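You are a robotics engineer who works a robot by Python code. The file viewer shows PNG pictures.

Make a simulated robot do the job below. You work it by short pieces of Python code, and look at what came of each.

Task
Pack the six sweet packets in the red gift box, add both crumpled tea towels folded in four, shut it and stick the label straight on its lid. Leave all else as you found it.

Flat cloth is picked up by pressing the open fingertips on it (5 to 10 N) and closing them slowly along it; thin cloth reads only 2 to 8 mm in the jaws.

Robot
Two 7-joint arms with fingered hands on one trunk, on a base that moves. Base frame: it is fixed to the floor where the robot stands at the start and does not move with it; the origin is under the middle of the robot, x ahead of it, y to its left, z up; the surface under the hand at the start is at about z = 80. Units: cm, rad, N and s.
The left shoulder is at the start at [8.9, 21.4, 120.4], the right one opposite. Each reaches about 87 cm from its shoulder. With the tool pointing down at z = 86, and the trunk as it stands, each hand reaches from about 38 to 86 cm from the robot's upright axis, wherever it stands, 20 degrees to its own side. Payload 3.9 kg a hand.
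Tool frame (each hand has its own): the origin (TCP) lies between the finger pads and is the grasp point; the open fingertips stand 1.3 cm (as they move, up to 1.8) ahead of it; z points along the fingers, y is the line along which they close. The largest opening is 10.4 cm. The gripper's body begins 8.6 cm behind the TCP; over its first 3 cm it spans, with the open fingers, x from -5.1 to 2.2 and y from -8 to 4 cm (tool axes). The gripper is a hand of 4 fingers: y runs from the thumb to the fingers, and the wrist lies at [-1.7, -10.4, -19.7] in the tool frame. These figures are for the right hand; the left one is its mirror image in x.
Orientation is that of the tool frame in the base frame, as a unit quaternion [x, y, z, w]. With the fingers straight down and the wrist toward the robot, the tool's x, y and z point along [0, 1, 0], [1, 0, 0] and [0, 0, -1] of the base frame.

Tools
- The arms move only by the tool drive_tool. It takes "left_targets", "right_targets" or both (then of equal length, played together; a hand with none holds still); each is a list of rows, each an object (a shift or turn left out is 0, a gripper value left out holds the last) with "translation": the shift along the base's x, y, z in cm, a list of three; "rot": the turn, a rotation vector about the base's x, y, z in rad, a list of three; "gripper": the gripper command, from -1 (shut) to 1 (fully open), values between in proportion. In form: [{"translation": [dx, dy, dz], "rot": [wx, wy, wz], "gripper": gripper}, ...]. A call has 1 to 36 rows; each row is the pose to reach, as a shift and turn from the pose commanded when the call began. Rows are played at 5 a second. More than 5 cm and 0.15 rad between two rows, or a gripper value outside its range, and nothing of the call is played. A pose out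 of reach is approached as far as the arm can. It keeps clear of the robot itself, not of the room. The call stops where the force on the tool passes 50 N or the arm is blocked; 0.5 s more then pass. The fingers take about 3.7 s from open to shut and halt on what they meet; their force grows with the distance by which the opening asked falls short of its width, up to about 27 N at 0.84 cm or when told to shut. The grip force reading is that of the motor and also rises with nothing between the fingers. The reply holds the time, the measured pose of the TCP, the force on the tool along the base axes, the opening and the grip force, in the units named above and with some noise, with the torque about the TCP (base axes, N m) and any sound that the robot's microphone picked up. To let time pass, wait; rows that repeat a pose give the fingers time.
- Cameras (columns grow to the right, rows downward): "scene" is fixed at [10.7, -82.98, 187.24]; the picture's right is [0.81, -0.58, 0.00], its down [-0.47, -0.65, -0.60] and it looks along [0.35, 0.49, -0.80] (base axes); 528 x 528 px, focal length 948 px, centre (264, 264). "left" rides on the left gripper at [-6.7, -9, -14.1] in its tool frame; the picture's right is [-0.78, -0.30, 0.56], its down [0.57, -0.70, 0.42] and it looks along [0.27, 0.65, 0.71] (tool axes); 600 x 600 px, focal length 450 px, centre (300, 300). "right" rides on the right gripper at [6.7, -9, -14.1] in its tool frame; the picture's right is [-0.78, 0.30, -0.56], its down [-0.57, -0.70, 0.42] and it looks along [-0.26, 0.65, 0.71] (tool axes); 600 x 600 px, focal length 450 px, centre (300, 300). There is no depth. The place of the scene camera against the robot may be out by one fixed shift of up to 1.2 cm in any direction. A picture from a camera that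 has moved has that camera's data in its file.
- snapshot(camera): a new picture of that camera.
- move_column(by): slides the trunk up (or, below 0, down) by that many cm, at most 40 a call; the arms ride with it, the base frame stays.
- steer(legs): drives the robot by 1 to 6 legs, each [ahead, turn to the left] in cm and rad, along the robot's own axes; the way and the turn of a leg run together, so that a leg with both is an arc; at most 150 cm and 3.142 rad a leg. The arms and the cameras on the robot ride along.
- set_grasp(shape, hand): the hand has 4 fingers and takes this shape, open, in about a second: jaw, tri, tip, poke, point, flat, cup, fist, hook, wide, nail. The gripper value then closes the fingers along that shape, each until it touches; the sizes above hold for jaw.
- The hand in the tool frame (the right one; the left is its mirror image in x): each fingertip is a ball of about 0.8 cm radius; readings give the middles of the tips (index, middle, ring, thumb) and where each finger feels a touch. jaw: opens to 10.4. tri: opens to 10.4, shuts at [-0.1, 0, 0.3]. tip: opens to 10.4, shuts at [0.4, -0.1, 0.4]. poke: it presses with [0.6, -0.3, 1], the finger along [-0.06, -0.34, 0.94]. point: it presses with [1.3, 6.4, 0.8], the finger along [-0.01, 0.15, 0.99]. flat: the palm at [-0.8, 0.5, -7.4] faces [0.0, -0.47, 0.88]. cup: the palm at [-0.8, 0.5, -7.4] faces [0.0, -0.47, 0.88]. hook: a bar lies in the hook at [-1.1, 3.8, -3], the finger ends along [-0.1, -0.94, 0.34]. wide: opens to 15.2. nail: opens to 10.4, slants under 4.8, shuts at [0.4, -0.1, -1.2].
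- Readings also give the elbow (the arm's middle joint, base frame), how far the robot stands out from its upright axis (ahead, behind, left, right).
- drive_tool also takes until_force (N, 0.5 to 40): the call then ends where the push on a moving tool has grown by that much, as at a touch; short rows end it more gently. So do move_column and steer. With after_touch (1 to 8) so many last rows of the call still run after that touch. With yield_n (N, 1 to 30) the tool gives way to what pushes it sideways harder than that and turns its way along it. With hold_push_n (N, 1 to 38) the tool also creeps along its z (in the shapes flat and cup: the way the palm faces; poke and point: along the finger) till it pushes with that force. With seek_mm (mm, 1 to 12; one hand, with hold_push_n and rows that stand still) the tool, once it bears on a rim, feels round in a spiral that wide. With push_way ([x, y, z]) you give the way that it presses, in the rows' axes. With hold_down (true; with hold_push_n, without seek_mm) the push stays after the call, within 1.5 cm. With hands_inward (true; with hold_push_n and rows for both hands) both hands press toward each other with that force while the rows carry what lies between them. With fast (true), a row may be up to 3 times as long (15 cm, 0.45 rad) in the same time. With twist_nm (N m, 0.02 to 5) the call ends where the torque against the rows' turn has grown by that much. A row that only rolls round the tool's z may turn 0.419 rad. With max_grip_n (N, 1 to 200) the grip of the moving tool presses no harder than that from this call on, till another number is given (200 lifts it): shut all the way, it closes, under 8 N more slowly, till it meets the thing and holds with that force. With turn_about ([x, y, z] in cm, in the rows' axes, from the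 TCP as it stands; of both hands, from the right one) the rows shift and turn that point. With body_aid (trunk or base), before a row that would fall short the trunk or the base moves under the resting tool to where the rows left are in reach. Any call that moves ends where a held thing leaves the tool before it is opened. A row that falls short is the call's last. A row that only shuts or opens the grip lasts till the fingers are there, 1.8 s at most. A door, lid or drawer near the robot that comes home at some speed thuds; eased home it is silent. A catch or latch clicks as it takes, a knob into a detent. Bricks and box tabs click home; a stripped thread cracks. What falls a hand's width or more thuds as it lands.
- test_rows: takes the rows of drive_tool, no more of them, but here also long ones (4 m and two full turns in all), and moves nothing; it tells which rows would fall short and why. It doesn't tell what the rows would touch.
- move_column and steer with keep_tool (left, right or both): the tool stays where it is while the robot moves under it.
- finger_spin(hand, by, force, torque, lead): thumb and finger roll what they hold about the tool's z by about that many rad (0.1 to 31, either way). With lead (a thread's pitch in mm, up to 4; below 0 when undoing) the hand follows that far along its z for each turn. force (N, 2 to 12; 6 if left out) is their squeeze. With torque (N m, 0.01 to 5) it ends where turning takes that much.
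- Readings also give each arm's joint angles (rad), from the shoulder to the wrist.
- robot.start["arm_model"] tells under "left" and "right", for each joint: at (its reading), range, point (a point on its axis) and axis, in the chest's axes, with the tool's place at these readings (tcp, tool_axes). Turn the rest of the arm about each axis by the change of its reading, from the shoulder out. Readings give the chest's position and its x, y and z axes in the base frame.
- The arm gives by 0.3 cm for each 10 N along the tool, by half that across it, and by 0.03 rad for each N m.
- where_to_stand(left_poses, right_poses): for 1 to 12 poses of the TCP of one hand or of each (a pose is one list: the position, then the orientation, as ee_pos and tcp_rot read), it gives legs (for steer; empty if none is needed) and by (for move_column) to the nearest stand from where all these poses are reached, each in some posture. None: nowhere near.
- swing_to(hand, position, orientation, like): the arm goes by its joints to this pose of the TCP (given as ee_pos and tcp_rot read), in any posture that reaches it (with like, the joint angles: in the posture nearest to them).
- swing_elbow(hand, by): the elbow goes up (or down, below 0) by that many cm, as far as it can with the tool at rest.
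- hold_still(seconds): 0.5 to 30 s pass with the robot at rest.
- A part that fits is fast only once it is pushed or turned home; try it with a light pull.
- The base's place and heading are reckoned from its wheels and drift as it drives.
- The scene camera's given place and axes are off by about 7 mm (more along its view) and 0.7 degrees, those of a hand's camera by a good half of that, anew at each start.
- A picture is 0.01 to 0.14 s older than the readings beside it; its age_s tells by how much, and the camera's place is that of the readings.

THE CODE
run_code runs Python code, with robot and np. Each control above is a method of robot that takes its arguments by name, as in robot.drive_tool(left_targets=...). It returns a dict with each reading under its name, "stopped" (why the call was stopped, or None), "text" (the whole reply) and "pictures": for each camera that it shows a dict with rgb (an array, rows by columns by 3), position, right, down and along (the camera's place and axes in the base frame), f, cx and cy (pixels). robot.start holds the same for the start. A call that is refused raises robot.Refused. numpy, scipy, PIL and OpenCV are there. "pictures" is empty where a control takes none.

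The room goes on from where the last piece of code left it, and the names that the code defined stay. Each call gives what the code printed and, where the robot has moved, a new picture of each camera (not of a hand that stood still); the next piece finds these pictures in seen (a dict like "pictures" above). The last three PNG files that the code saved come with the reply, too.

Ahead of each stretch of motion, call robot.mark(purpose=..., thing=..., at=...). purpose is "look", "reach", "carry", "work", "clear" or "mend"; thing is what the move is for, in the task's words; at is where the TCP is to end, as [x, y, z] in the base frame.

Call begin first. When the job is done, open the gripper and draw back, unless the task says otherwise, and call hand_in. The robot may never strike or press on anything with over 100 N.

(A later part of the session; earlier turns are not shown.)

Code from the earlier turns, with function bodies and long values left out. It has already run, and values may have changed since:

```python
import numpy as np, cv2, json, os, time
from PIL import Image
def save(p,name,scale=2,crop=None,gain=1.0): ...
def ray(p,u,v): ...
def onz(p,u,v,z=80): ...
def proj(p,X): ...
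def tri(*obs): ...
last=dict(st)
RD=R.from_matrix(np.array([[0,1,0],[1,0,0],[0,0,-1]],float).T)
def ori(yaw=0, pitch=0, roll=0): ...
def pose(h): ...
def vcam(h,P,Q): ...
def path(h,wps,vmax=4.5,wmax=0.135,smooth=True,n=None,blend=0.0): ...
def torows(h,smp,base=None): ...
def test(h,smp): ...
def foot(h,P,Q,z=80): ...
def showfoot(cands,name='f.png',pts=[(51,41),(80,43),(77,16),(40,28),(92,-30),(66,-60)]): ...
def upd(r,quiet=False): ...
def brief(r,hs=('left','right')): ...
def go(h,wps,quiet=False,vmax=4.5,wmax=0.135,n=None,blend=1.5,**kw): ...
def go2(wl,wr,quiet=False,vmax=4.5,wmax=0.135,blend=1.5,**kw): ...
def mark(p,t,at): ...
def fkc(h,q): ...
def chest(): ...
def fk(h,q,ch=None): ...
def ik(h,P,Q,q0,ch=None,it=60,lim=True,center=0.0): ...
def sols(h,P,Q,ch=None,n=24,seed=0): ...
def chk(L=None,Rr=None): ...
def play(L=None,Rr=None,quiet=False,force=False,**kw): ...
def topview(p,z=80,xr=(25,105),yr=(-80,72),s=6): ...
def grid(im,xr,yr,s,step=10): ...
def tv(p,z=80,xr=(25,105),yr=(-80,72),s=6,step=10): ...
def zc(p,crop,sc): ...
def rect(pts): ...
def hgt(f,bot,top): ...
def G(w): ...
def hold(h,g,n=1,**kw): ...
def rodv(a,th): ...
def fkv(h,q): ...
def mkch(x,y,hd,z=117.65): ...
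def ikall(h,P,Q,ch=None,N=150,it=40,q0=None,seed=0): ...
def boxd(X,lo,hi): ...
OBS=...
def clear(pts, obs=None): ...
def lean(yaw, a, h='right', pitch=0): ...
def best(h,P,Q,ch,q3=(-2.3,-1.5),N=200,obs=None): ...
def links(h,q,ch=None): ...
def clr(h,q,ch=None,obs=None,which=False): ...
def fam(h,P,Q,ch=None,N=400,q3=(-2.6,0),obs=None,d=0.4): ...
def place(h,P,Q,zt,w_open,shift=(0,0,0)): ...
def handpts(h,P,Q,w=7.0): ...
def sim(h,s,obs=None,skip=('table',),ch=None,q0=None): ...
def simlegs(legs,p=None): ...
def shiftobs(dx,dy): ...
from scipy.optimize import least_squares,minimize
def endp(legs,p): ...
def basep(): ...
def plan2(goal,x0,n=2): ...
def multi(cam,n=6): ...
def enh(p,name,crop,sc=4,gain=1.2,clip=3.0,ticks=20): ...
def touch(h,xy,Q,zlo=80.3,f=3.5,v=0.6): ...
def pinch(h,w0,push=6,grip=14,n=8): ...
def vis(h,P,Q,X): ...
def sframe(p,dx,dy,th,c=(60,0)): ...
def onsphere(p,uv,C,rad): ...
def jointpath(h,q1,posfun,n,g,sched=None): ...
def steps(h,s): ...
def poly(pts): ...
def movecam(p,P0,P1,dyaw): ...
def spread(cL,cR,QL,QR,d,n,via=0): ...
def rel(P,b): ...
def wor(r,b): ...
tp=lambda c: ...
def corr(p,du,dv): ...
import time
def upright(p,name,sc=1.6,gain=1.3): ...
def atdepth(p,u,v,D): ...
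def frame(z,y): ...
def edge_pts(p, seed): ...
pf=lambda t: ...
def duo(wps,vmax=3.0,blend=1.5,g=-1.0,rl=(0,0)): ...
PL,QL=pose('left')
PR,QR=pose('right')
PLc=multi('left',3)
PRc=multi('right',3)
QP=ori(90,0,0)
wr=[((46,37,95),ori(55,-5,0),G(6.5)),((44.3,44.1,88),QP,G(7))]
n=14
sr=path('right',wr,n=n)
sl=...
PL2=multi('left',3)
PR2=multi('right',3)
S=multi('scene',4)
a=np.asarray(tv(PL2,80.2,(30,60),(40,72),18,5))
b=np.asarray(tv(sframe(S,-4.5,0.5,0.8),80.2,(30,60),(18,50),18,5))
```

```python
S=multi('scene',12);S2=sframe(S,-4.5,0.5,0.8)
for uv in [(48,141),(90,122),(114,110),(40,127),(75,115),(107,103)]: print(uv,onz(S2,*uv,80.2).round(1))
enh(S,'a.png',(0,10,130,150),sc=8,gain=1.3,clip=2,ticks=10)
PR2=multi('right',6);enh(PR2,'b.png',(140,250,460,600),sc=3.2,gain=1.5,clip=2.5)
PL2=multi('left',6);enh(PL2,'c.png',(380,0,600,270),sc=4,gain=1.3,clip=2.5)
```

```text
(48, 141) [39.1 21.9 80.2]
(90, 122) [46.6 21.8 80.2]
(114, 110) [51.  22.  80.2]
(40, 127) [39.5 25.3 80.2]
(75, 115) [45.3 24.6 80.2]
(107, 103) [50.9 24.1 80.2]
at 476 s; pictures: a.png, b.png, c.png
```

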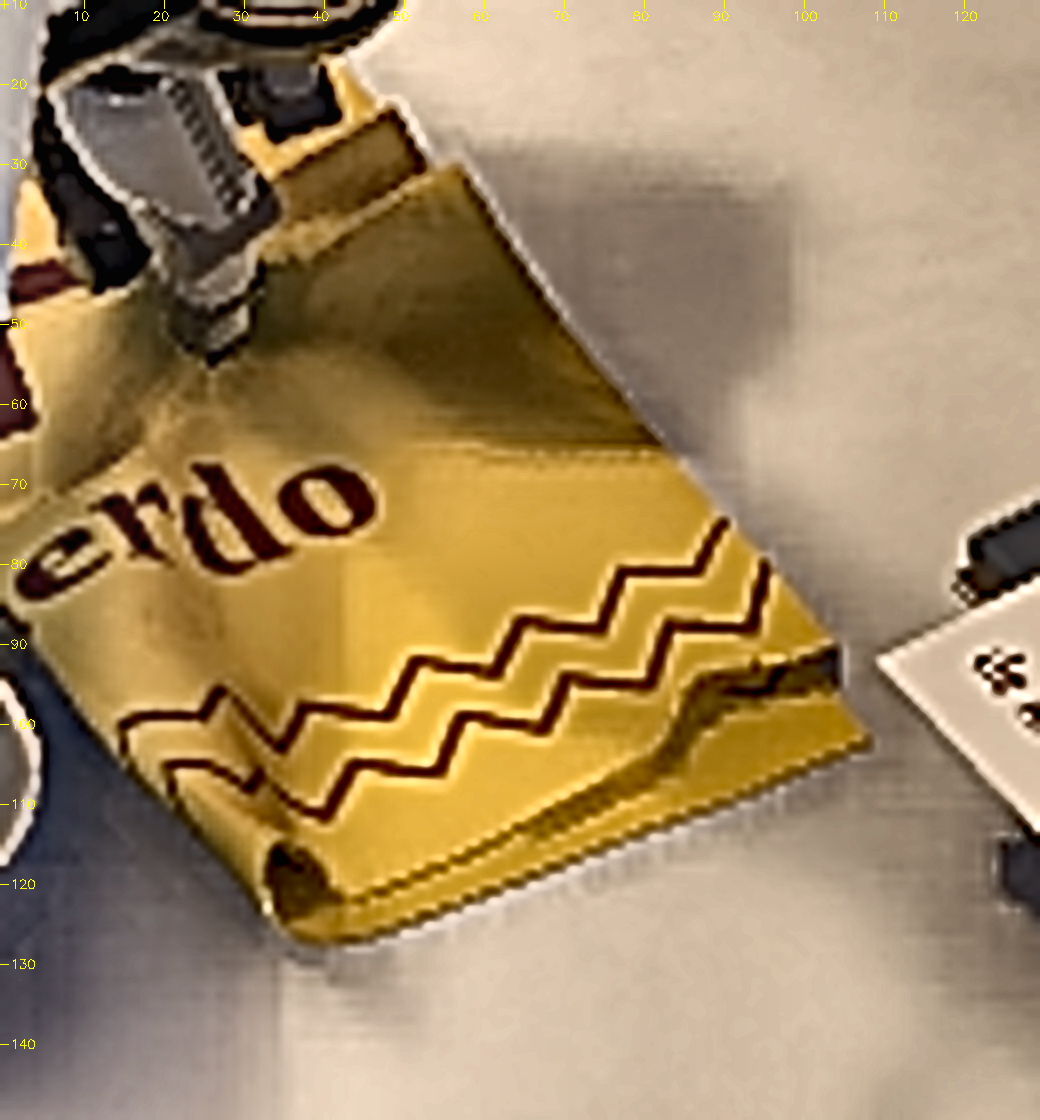

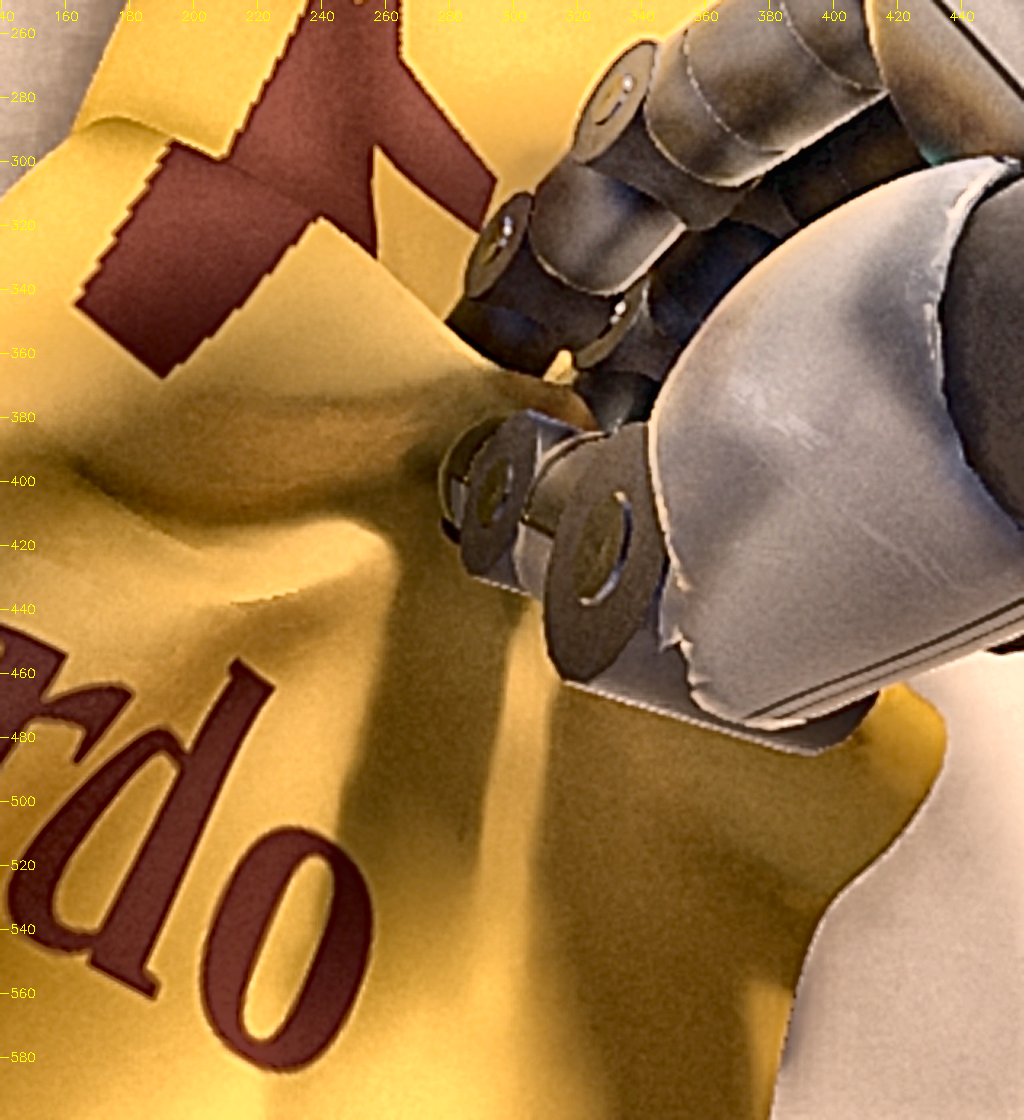

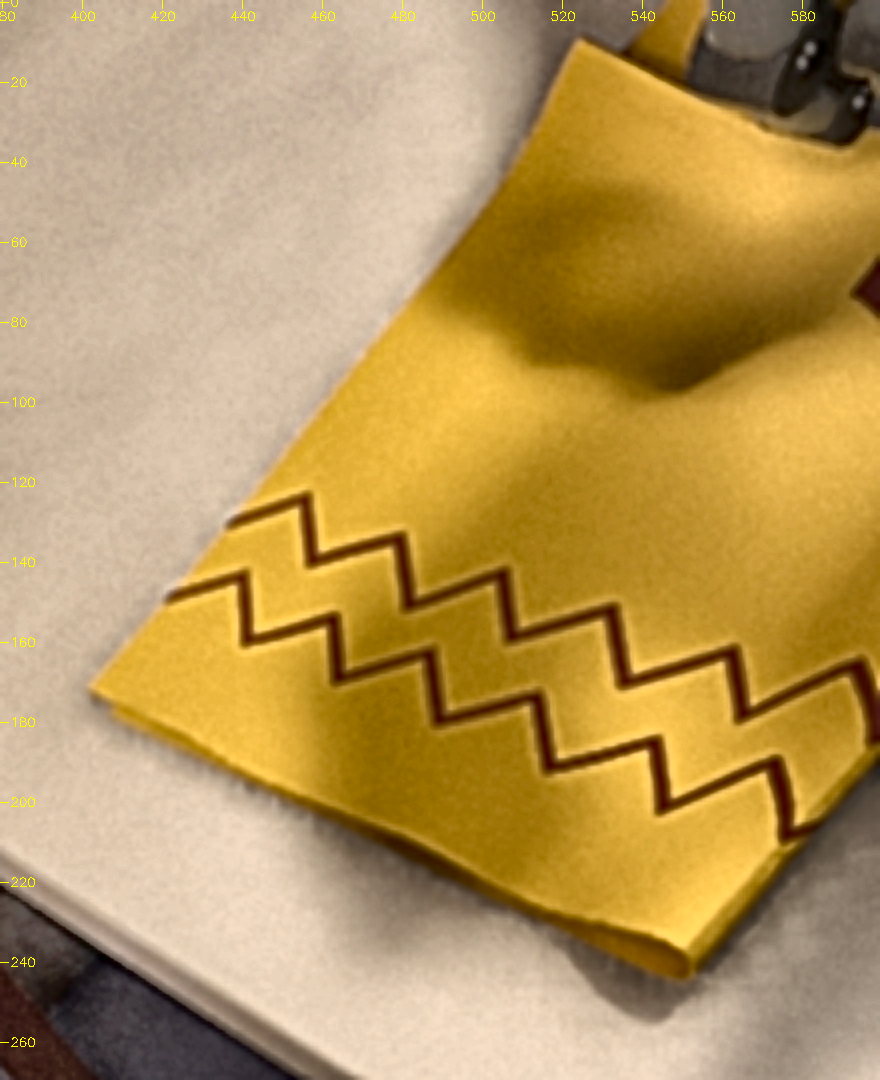

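```python
mark('work','yellow tea towel: second fold, by lifting its middle',(44.4,44.2,108))
r=go('right',[((44.4,44.2,87.5),QP,-1)],vmax=1.3)
print(last['right_fingertips'])
S=multi('scene',6);enh(S,'a.png',(0,0,130,140),sc=7,gain=1.3,clip=2,ticks=10)
PL2=multi('left',4);enh(PL2,'c.png',(380,0,600,270),sc=3,gain=1.3,clip=2.5)
```

```text
t=477.9 stopped=None
  R p=[44.41, 44.06, 87.15] F=[-0.5, 0.0, -0.1] w=0.42 gf=25.7
  extra: {"right joints allow a turn about the tool's z of": [2.269, -2.793]}
[[0.79, 1.07, 0.38], [-1.08, 0.9, 0.35], [-2.97, -0.49, -6.38], [0.06, -0.18, 0.04]]
at 478 s; pictures: scene, right, a.png, c.png
```

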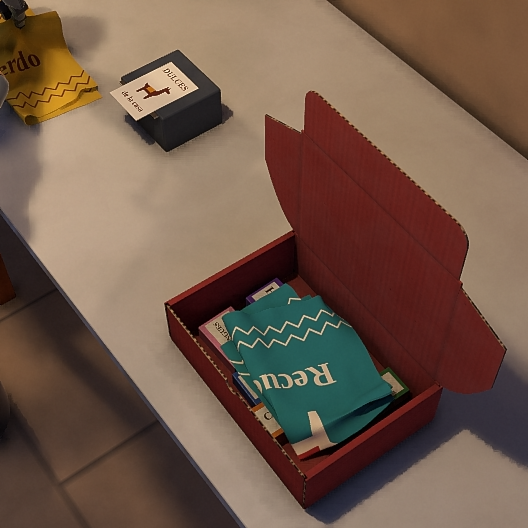

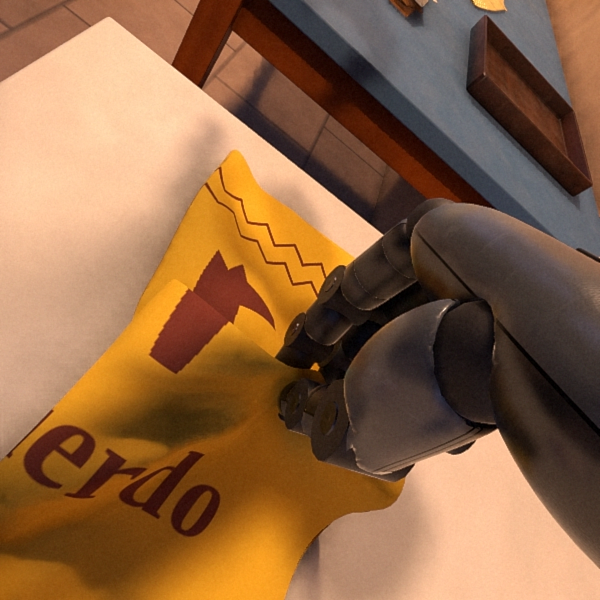

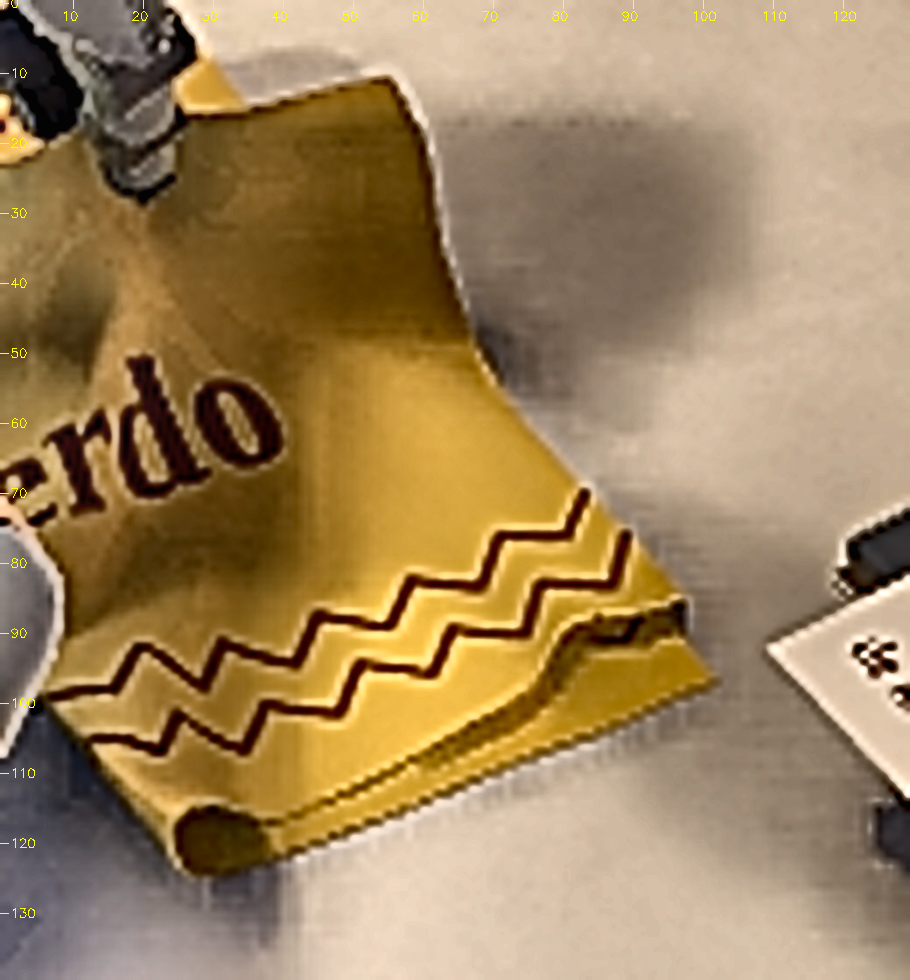

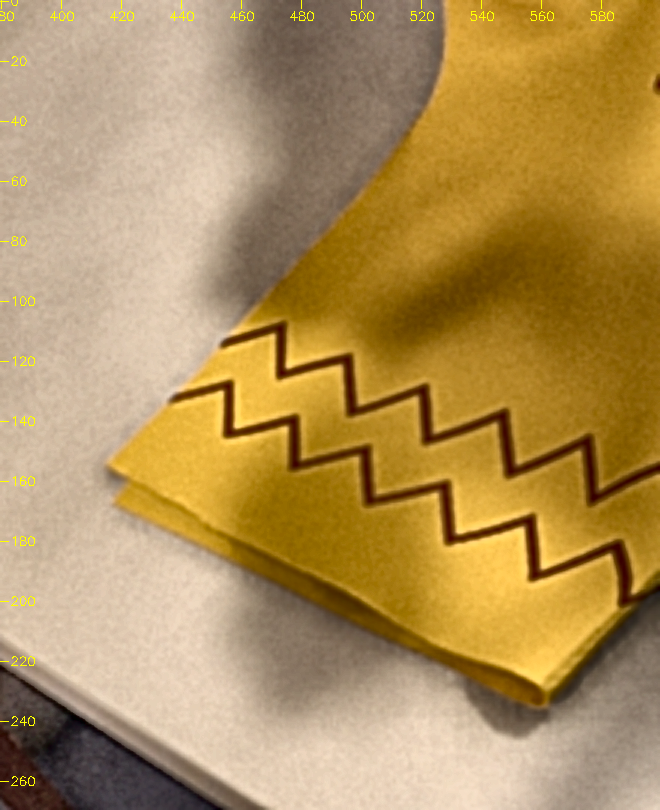

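```python
r=go('right',[((44.4,44.2,91.3),QP,-1)],vmax=1.3)
print(last['right_fingertips'])
S=multi('scene',6);enh(S,'a.png',(0,0,130,140),sc=7,gain=1.3,clip=2,ticks=10)
PL2=multi('left',4);enh(PL2,'c.png',(380,0,600,270),sc=3,gain=1.3,clip=2.5)
```

```text
t=479.2 stopped=None
  R p=[44.45, 44.19, 91.33] F=[-0.9, -0.1, -0.7] w=0.42 gf=25.6
  extra: {"right joints allow a turn about the tool's z of": [1.92, -2.793]}
[[0.79, 1.07, 0.38], [-1.08, 0.9, 0.35], [-2.97, -0.49, -6.38], [0.06, -0.18, 0.04]]
at 479 s; pictures: scene, right, a.png, c.png
```

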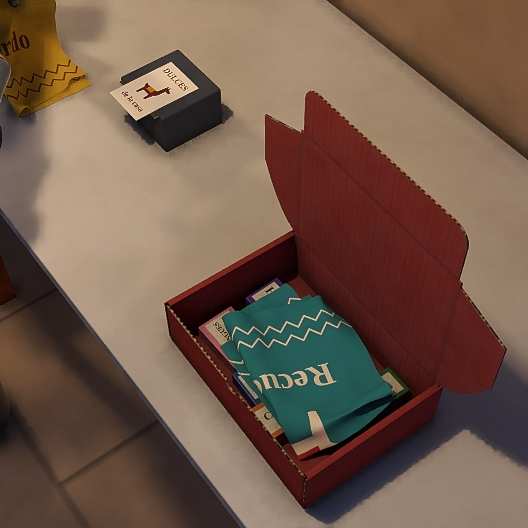

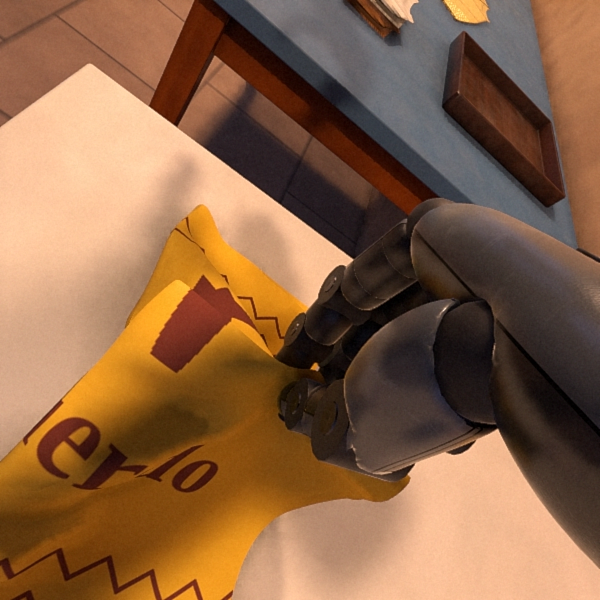

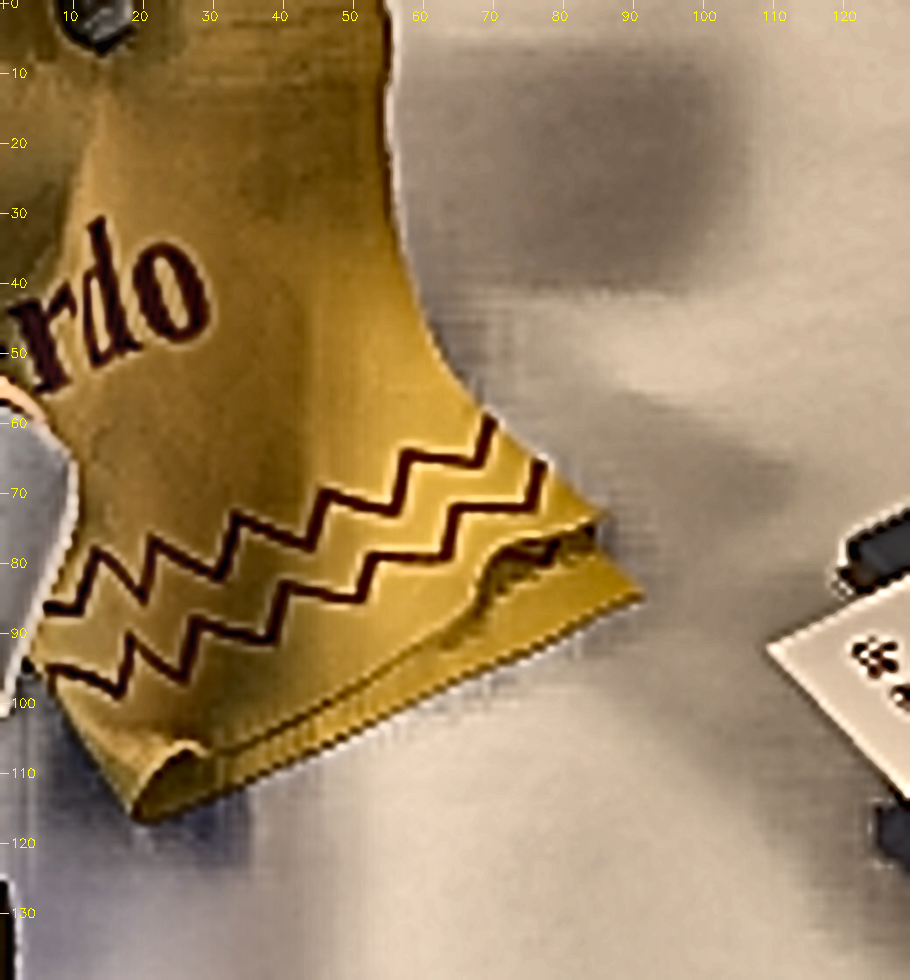

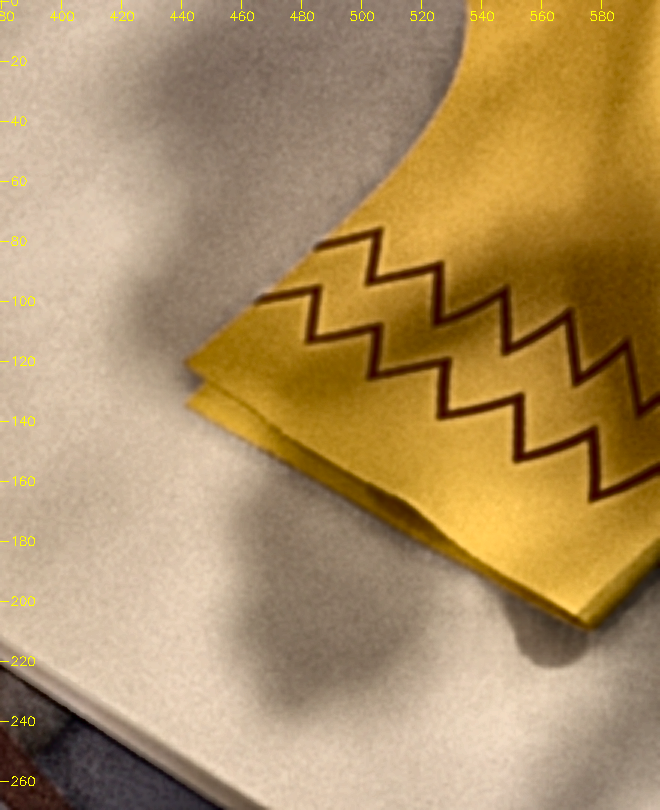

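```python
r=go('right',[((44.4,44.2,102.5),QP,-1)],vmax=1.6)
time.sleep(1.0)
S=multi('scene',3);enh(S,'a.png',(0,0,130,100),sc=7,gain=1.3,clip=2,ticks=10)
PL2=multi('left',2);PR2=multi('right',2);enh(PR2,'c.png',(0,230,450,600),sc=2.4,gain=1.4,clip=2.5)
```

```text
t=481.3 stopped=None
  R p=[44.4, 44.24, 102.5] F=[-0.8, 0.0, -0.5] w=0.42 gf=26.3
  extra: {"right joints allow a turn about the tool's z of": [3.491, -2.793]}
at 483 s; pictures: scene, right, a.png, c.png
```

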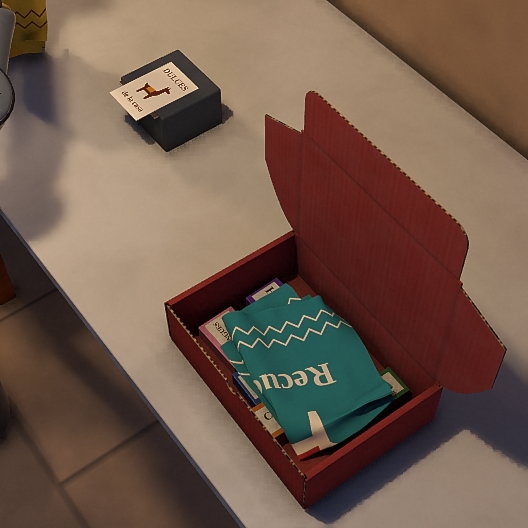

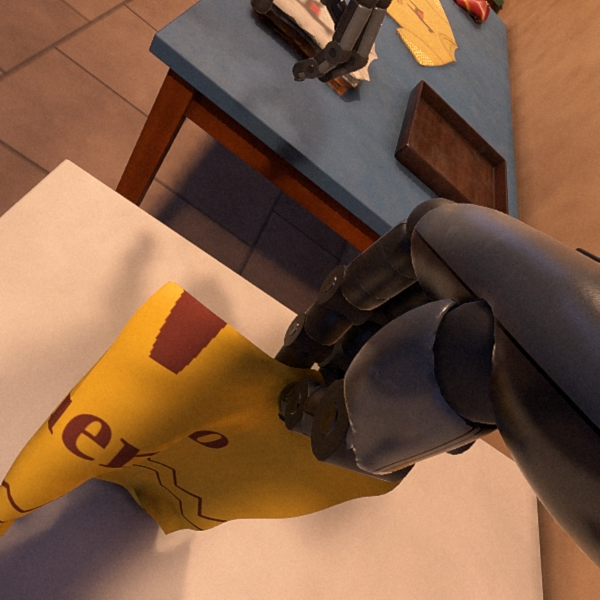

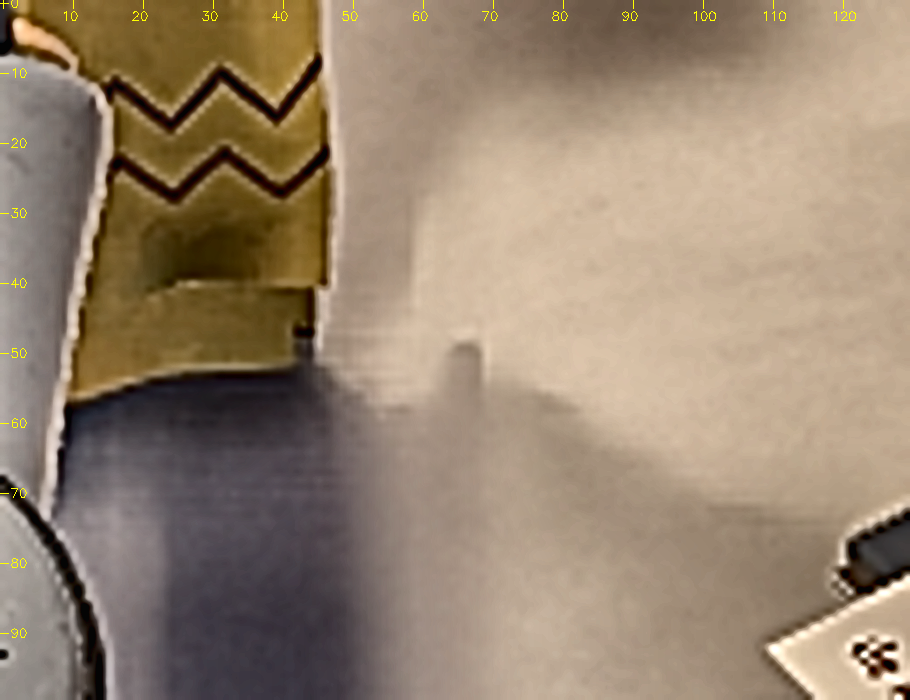

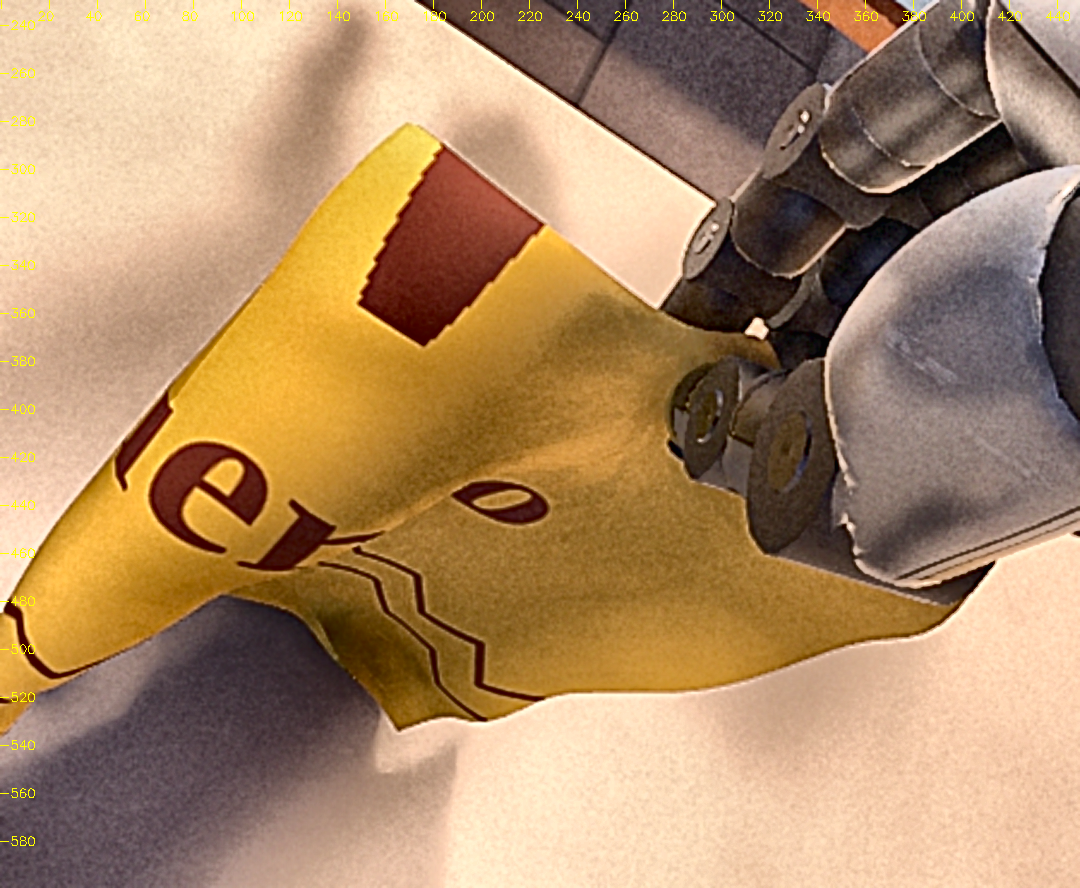

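```python
p0=np.array(basep());print(p0,last['left_elbow'],last['right_elbow'])
def f(v):
    e=endp([[-3,v[0]],[v[1],0],[3,v[2]]],p0);return (e-[-7,-34.8,np.radians(0.5)])*[1,1,50]
v=least_squares(f,[-1.6,80,1.6]).x;legs=[[-3,float(v[0])],[float(v[1]),0],[3,float(v[2])]];print(legs)
e=endp(legs,p0)
r1=rel((44,-57),e);Pw=wor(r1,p0);print(r1,Pw)
s=path('right',[((44,42,107),QP,-1),((Pw[0],Pw[1],110.5),ori(91.5),-1)],vmax=2.5)
print(test('right',s)[:200])
ch=mkch(e[0],e[1],np.degrees(e[2]),118)
for P in [(44,-57,110.5),(45,-55,103),(45.5,-45,99),(46,-35,92),(46,-27.5,86.5)]:
    q,m,pts_=ikall('right',P,ori(90),ch);c,nm=clr('right',q,ch,OBS,True);print(P,len(q),m.max().round(2),c.max().round(1),c.min().round(1))
```

```text
[-5.94 44.56  0.04] [2.7, 82.81, 93.51] [26.01, 10.08, 105.5]
[[-3, -1.618939581104378], [79.33480306041525, 0], [3, 1.592659521652629]]
[ 50.8  -22.64] [45.63 23.71]
every row is in reach
right fingertips at the last pose, as now bent (base frame): [[44.7, 24.8, 110.1], [46.7, 24.6, 110.2], [48.6, 23.2, 116.9], [45.6, 23.5, 110.5]]
(44, -57, 110.5) 89 0.74 15.9 15.7
(45, -55, 103) 79 0.84 10.8 10.7
(45.5, -45, 99) 62 0.9 4.3 4.1
(46, -35, 92) 65 0.92 3.6 -0.3
(46, -27.5, 86.5) 72 0.88 3.6 -0.3
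at 483 s; pictures: scene
```

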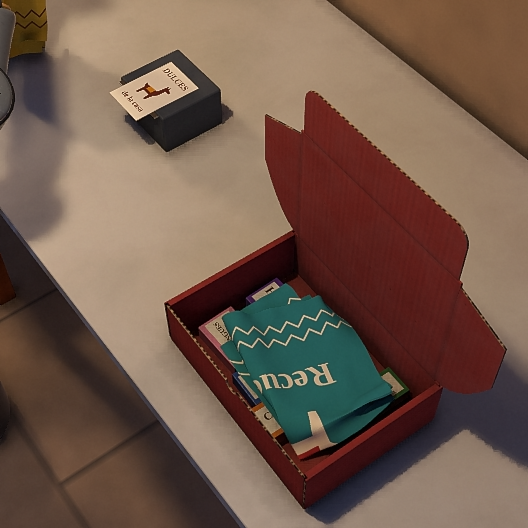

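```python
mark('carry','yellow tea towel: to the gift box',(43,-58,111))
s=path('right',[((44,42,108),QP,-1),((44.5,22.7,111),ori(91.5),-1)],vmax=2.5)
r=play(Rr=s,quiet=True)
r=upd(robot.steer(legs=legs));print(r['stopped'],basep())
for h in('left','right'): print(pose(h)[0],(pose(h)[1]*RD.inv()).as_euler('ZYX',degrees=True),last[h+'_joint angles'])
time.sleep(1.5)
PR2=multi('right',3);PL2=multi('left',3);S=multi('scene',4)
```

```text
t=497.9 stopped=None
  L p=[33.62, -4.46, 97.99] F=[0.7, -0.5, 0.0] w=4.93 gf=0.1
  R p=[42.48, -59.06, 111.01] F=[-0.5, 0.2, -0.6] w=0.32 gf=26.0
None (np.float64(-7.21), np.float64(-35.68), np.float64(0.004899960784231608))
[33.62 -4.46 97.99] [-16.21   7.8    0.12] [0.0, 0.546, 0.243, 2.515, 0.796, -1.939, 0.133]
[ 42.48 -59.06 111.01] [90.  0.  0.] [0.723, 1.129, -0.099, 1.902, 1.967, -1.754, -0.663]
at 501 s; pictures: scene, right, left
```

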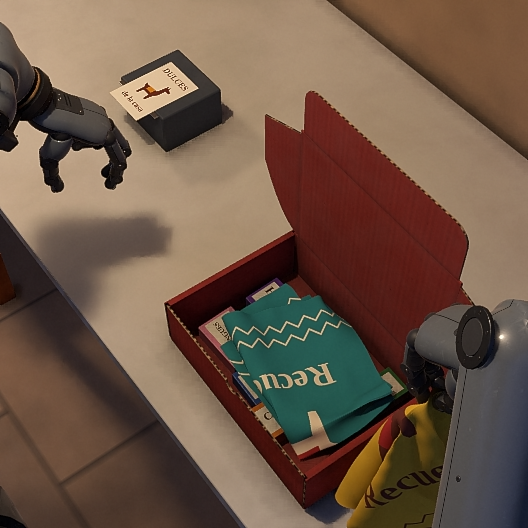

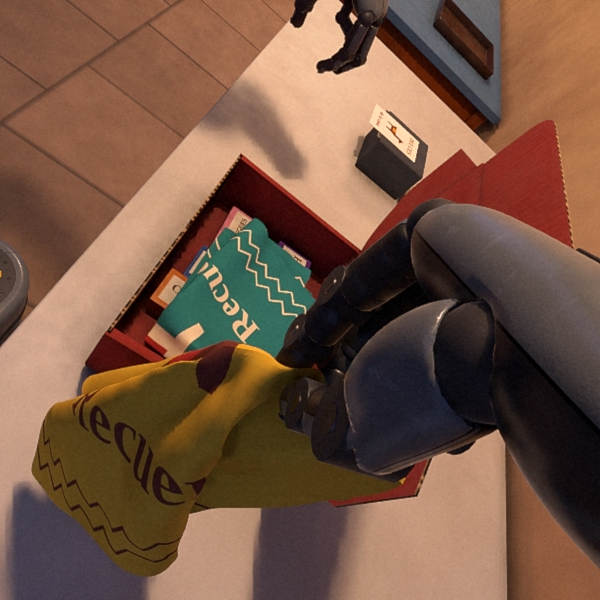

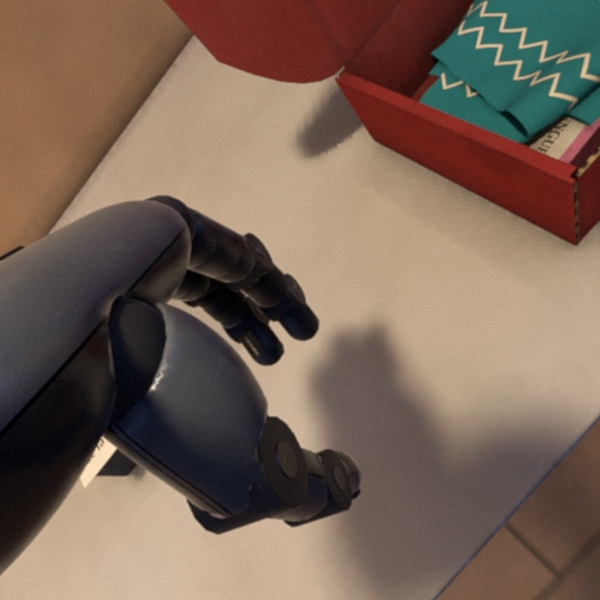

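```python
PR2=multi('right',6);S=multi('scene',8)
enh(PR2,'a.png',(0,300,450,600),sc=2.8,gain=1.6,clip=2.5)
enh(S,'b.png',(300,330,528,528),sc=5,gain=1.6,clip=2.5)
print(last['right_fingertips'])
```

```text
[[0.79, 1.07, 0.38], [-1.1, 0.72, 0.27], [-2.97, -0.49, -6.38], [0.06, -0.18, 0.04]]
at 501 s; pictures: a.png, b.png
```

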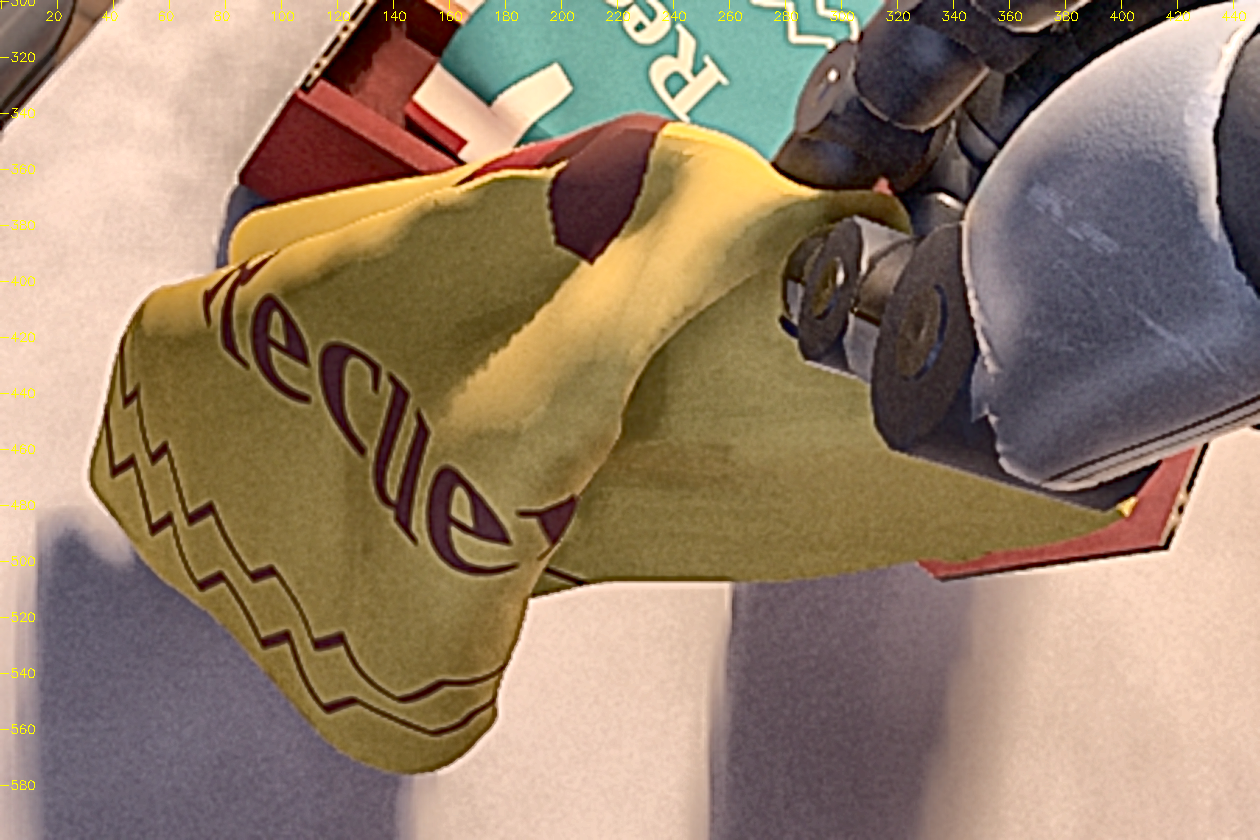

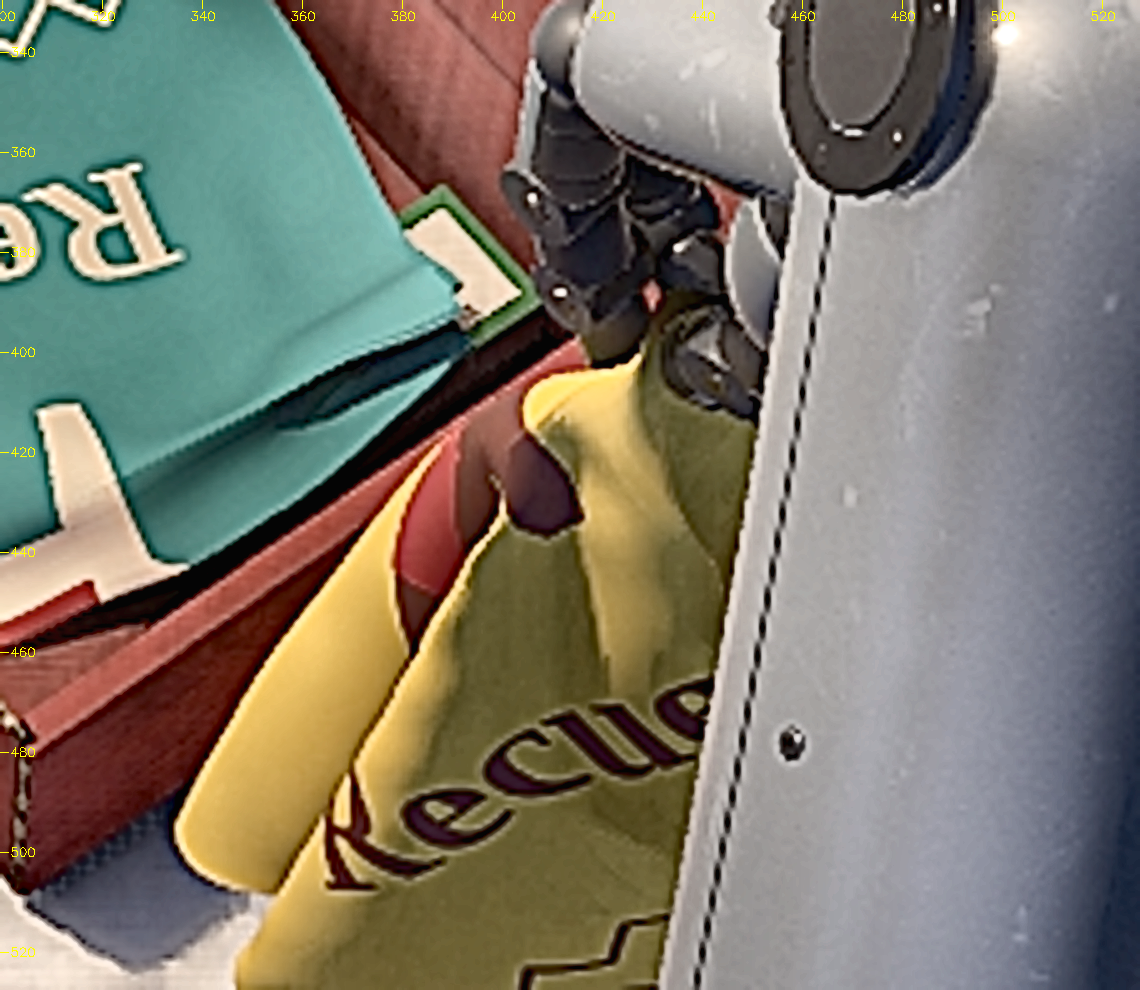

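```python
mark('mend','yellow tea towel: back to the free table to refold it',(45,25,124))
P,Q=pose('right')
r=go('right',[(P+[1,0,13],Q,-1)],vmax=3.5,quiet=True)
p0=np.array(basep())
def f(v):
    e=endp([[-3,v[0]],[v[1],0],[3,v[2]]],p0);return (e-[-6.5,44.5,np.radians(2)])*[1,1,50]
v=least_squares(f,[-1.6,-80,1.6]).x;legs=[[-3,float(v[0])],[float(v[1]),0],[3,float(v[2])]];print(legs)
r=upd(robot.steer(legs=legs));print(r['stopped'],basep())
for h in('left','right'): print(pose(h)[0],(pose(h)[1]*RD.inv()).as_euler('ZYX',degrees=True),last[h+'_joint angles'])
```

```text
[[-3, -1.5842043272094948], [-80.10623649546524, 0], [3, 1.6143109491128718]]
t=514.7 stopped=None
  L p=[33.66, 79.0, 97.95] F=[0.6, -0.7, -0.2] w=4.93 gf=0.1
  R p=[44.99, 24.69, 123.97] F=[-0.5, -0.2, -1.0] w=0.29 gf=25.9
None (np.float64(-6.29), np.float64(46.72), np.float64(0.03170523006142891))
[33.66 79.   97.95] [-14.73   7.8    0.22] [-0.002, 0.546, 0.243, 2.515, 0.794, -1.936, 0.133]
[ 44.99  24.69 123.97] [91.6  0.   0. ] [1.182, 1.222, -0.305, 1.639, 2.157, -1.854, -0.6]
at 515 s; pictures: scene, right, left
```

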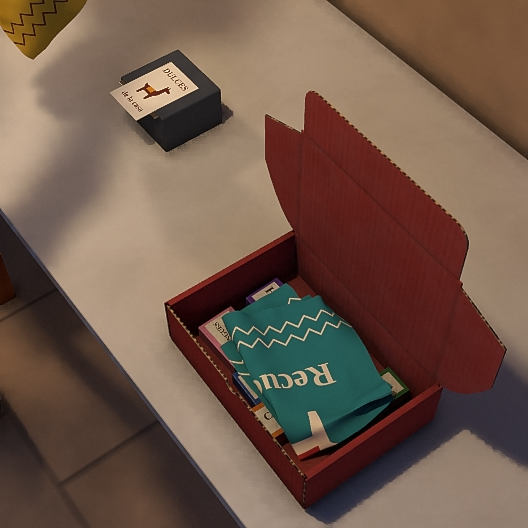

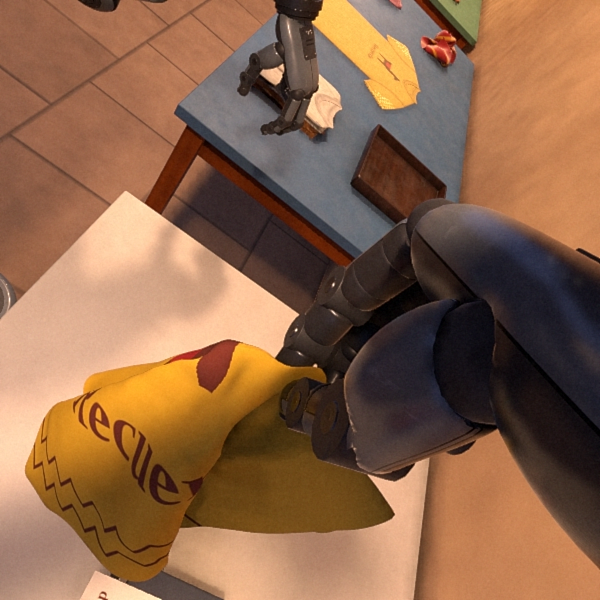

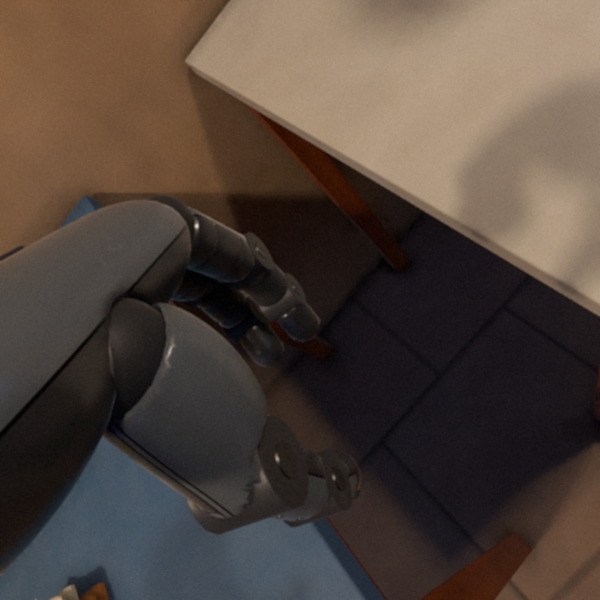

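```python
n=30
sr=path('right',[((50,34,128),ori(10,0,0),-1),((56,44,130),ori(-75,0,6),-1)],n=n)
QLh=ori(38,0,-85);PLh=(42,62,112)
ok,uv=vis('left',PLh,QLh,[(50,46,112),(50,44,122),(56,44,100),(60,44,110),(50,38,112)]);print(ok,uv.round(0).tolist())
sl=path('left',[((42,72,104),ori(10,-3,-40),G(4.5)),(PLh,QLh,G(4.2))],n=n)
print(chk(sl,sr)[1][:300]);sim('left',sl);sim('right',sr)
mark('mend','yellow tea towel: take it by a corner again',(50,47,114))
r=play(sl,sr)
time.sleep(2.2)
YL=multi('left',1);upright(YL,'a.png');print(last['left_joint angles'])
```

```text
[ True False False  True  True] [[494.0, 506.0], [675.0, 446.0], [365.0, 534.0], [458.0, 443.0], [571.0, 589.0]]
left hand would fall short: row 28, 29, 30 (row 28: joint 4, 7 at its end (1 is at the shoulder); short by 1.0 cm and 0.07 rad; another posture of the arm reaches the last pose; with body_aid the robot looks for a place from which the rows are in reach)
left fingertips at the last pose, as now bent 
sim: n=30 ikfail=13 arm 15.0 (table0 row 17) hand 44.6 (holder row 29) qend=[ 0.15  0.09  0.29  2.49  0.71 -1.72  0.81]
sim: n=30 ikfail=2 arm 34.3 (lid1 row 0) hand 34.5 (wall row 29) qend=[ 2.23  0.61 -1.58  1.2   1.66 -1.99  2.09]
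Traceback (most recent call last):
  File "code192", line 8, in <module>
    r=play(sl,sr)
  File "code8", line 12, in play
    if not ok: raise RuntimeError('not played: '+t)
               ^^^^^^^^^^^^^^^^^^^^^^^^^^^^^^^^^^^^
RuntimeError: not played: left hand would fall short: row 28, 29, 30 (row 28: joint 4, 7 at its end (1 is at the shoulder); short by 1.0 cm and 0.07 rad; another posture of the arm reaches the last pose; with body_aid the robot looks for a place from which the rows are in reach)
left fingertips at the last pose, as now bent (base frame): [[44.8, 63.5, 113.0], [44.8, 63.7, 110.9], [37.9, 65.9, 109.5], [39.5, 59.6, 112.0]]
right fingertips at the last pose, as now bent (base frame): [[57.0, 43.2, 129.7], [55.1, 43.0, 129.6], [52.3, 43.6, 136.1], [55.9, 44.2, 130.0]]
at 517 s; pictures: scene
```

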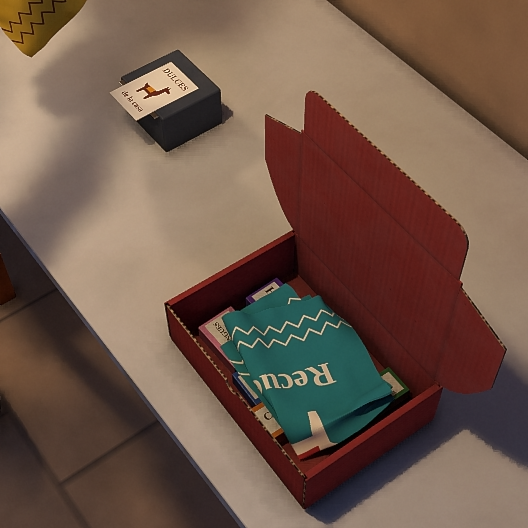

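```python
print(pose('right'), pose('left'), basep())
```

```text
(array([ 44.99,  24.69, 123.97]), Rotation.from_matrix(array([[-1.  , -0.03,  0.  ],
                            [-0.03,  1.  ,  0.  ],
                            [-0.  ,  0.  , -1.  ]]))) (array([33.66, 79.  , 97.95]), Rotation.from_matrix(array([[ 0.25,  0.96, -0.13],
                            [ 0.97, -0.25,  0.04],
                            [ 0.  , -0.14, -0.99]]))) (np.float64(-6.29), np.float64(46.72), np.float64(0.03170523006142891))
at 517 s; pictures: none, as the robot has not moved
```

```python
S=multi('scene',4);save(S,'s.png',2)
pl=multi('left',4);upright(pl,'l.png')
pr=multi('right',4);upright(pr,'r.png')
```

```text
at 517 s; pictures: s.png, l.png, r.png
```

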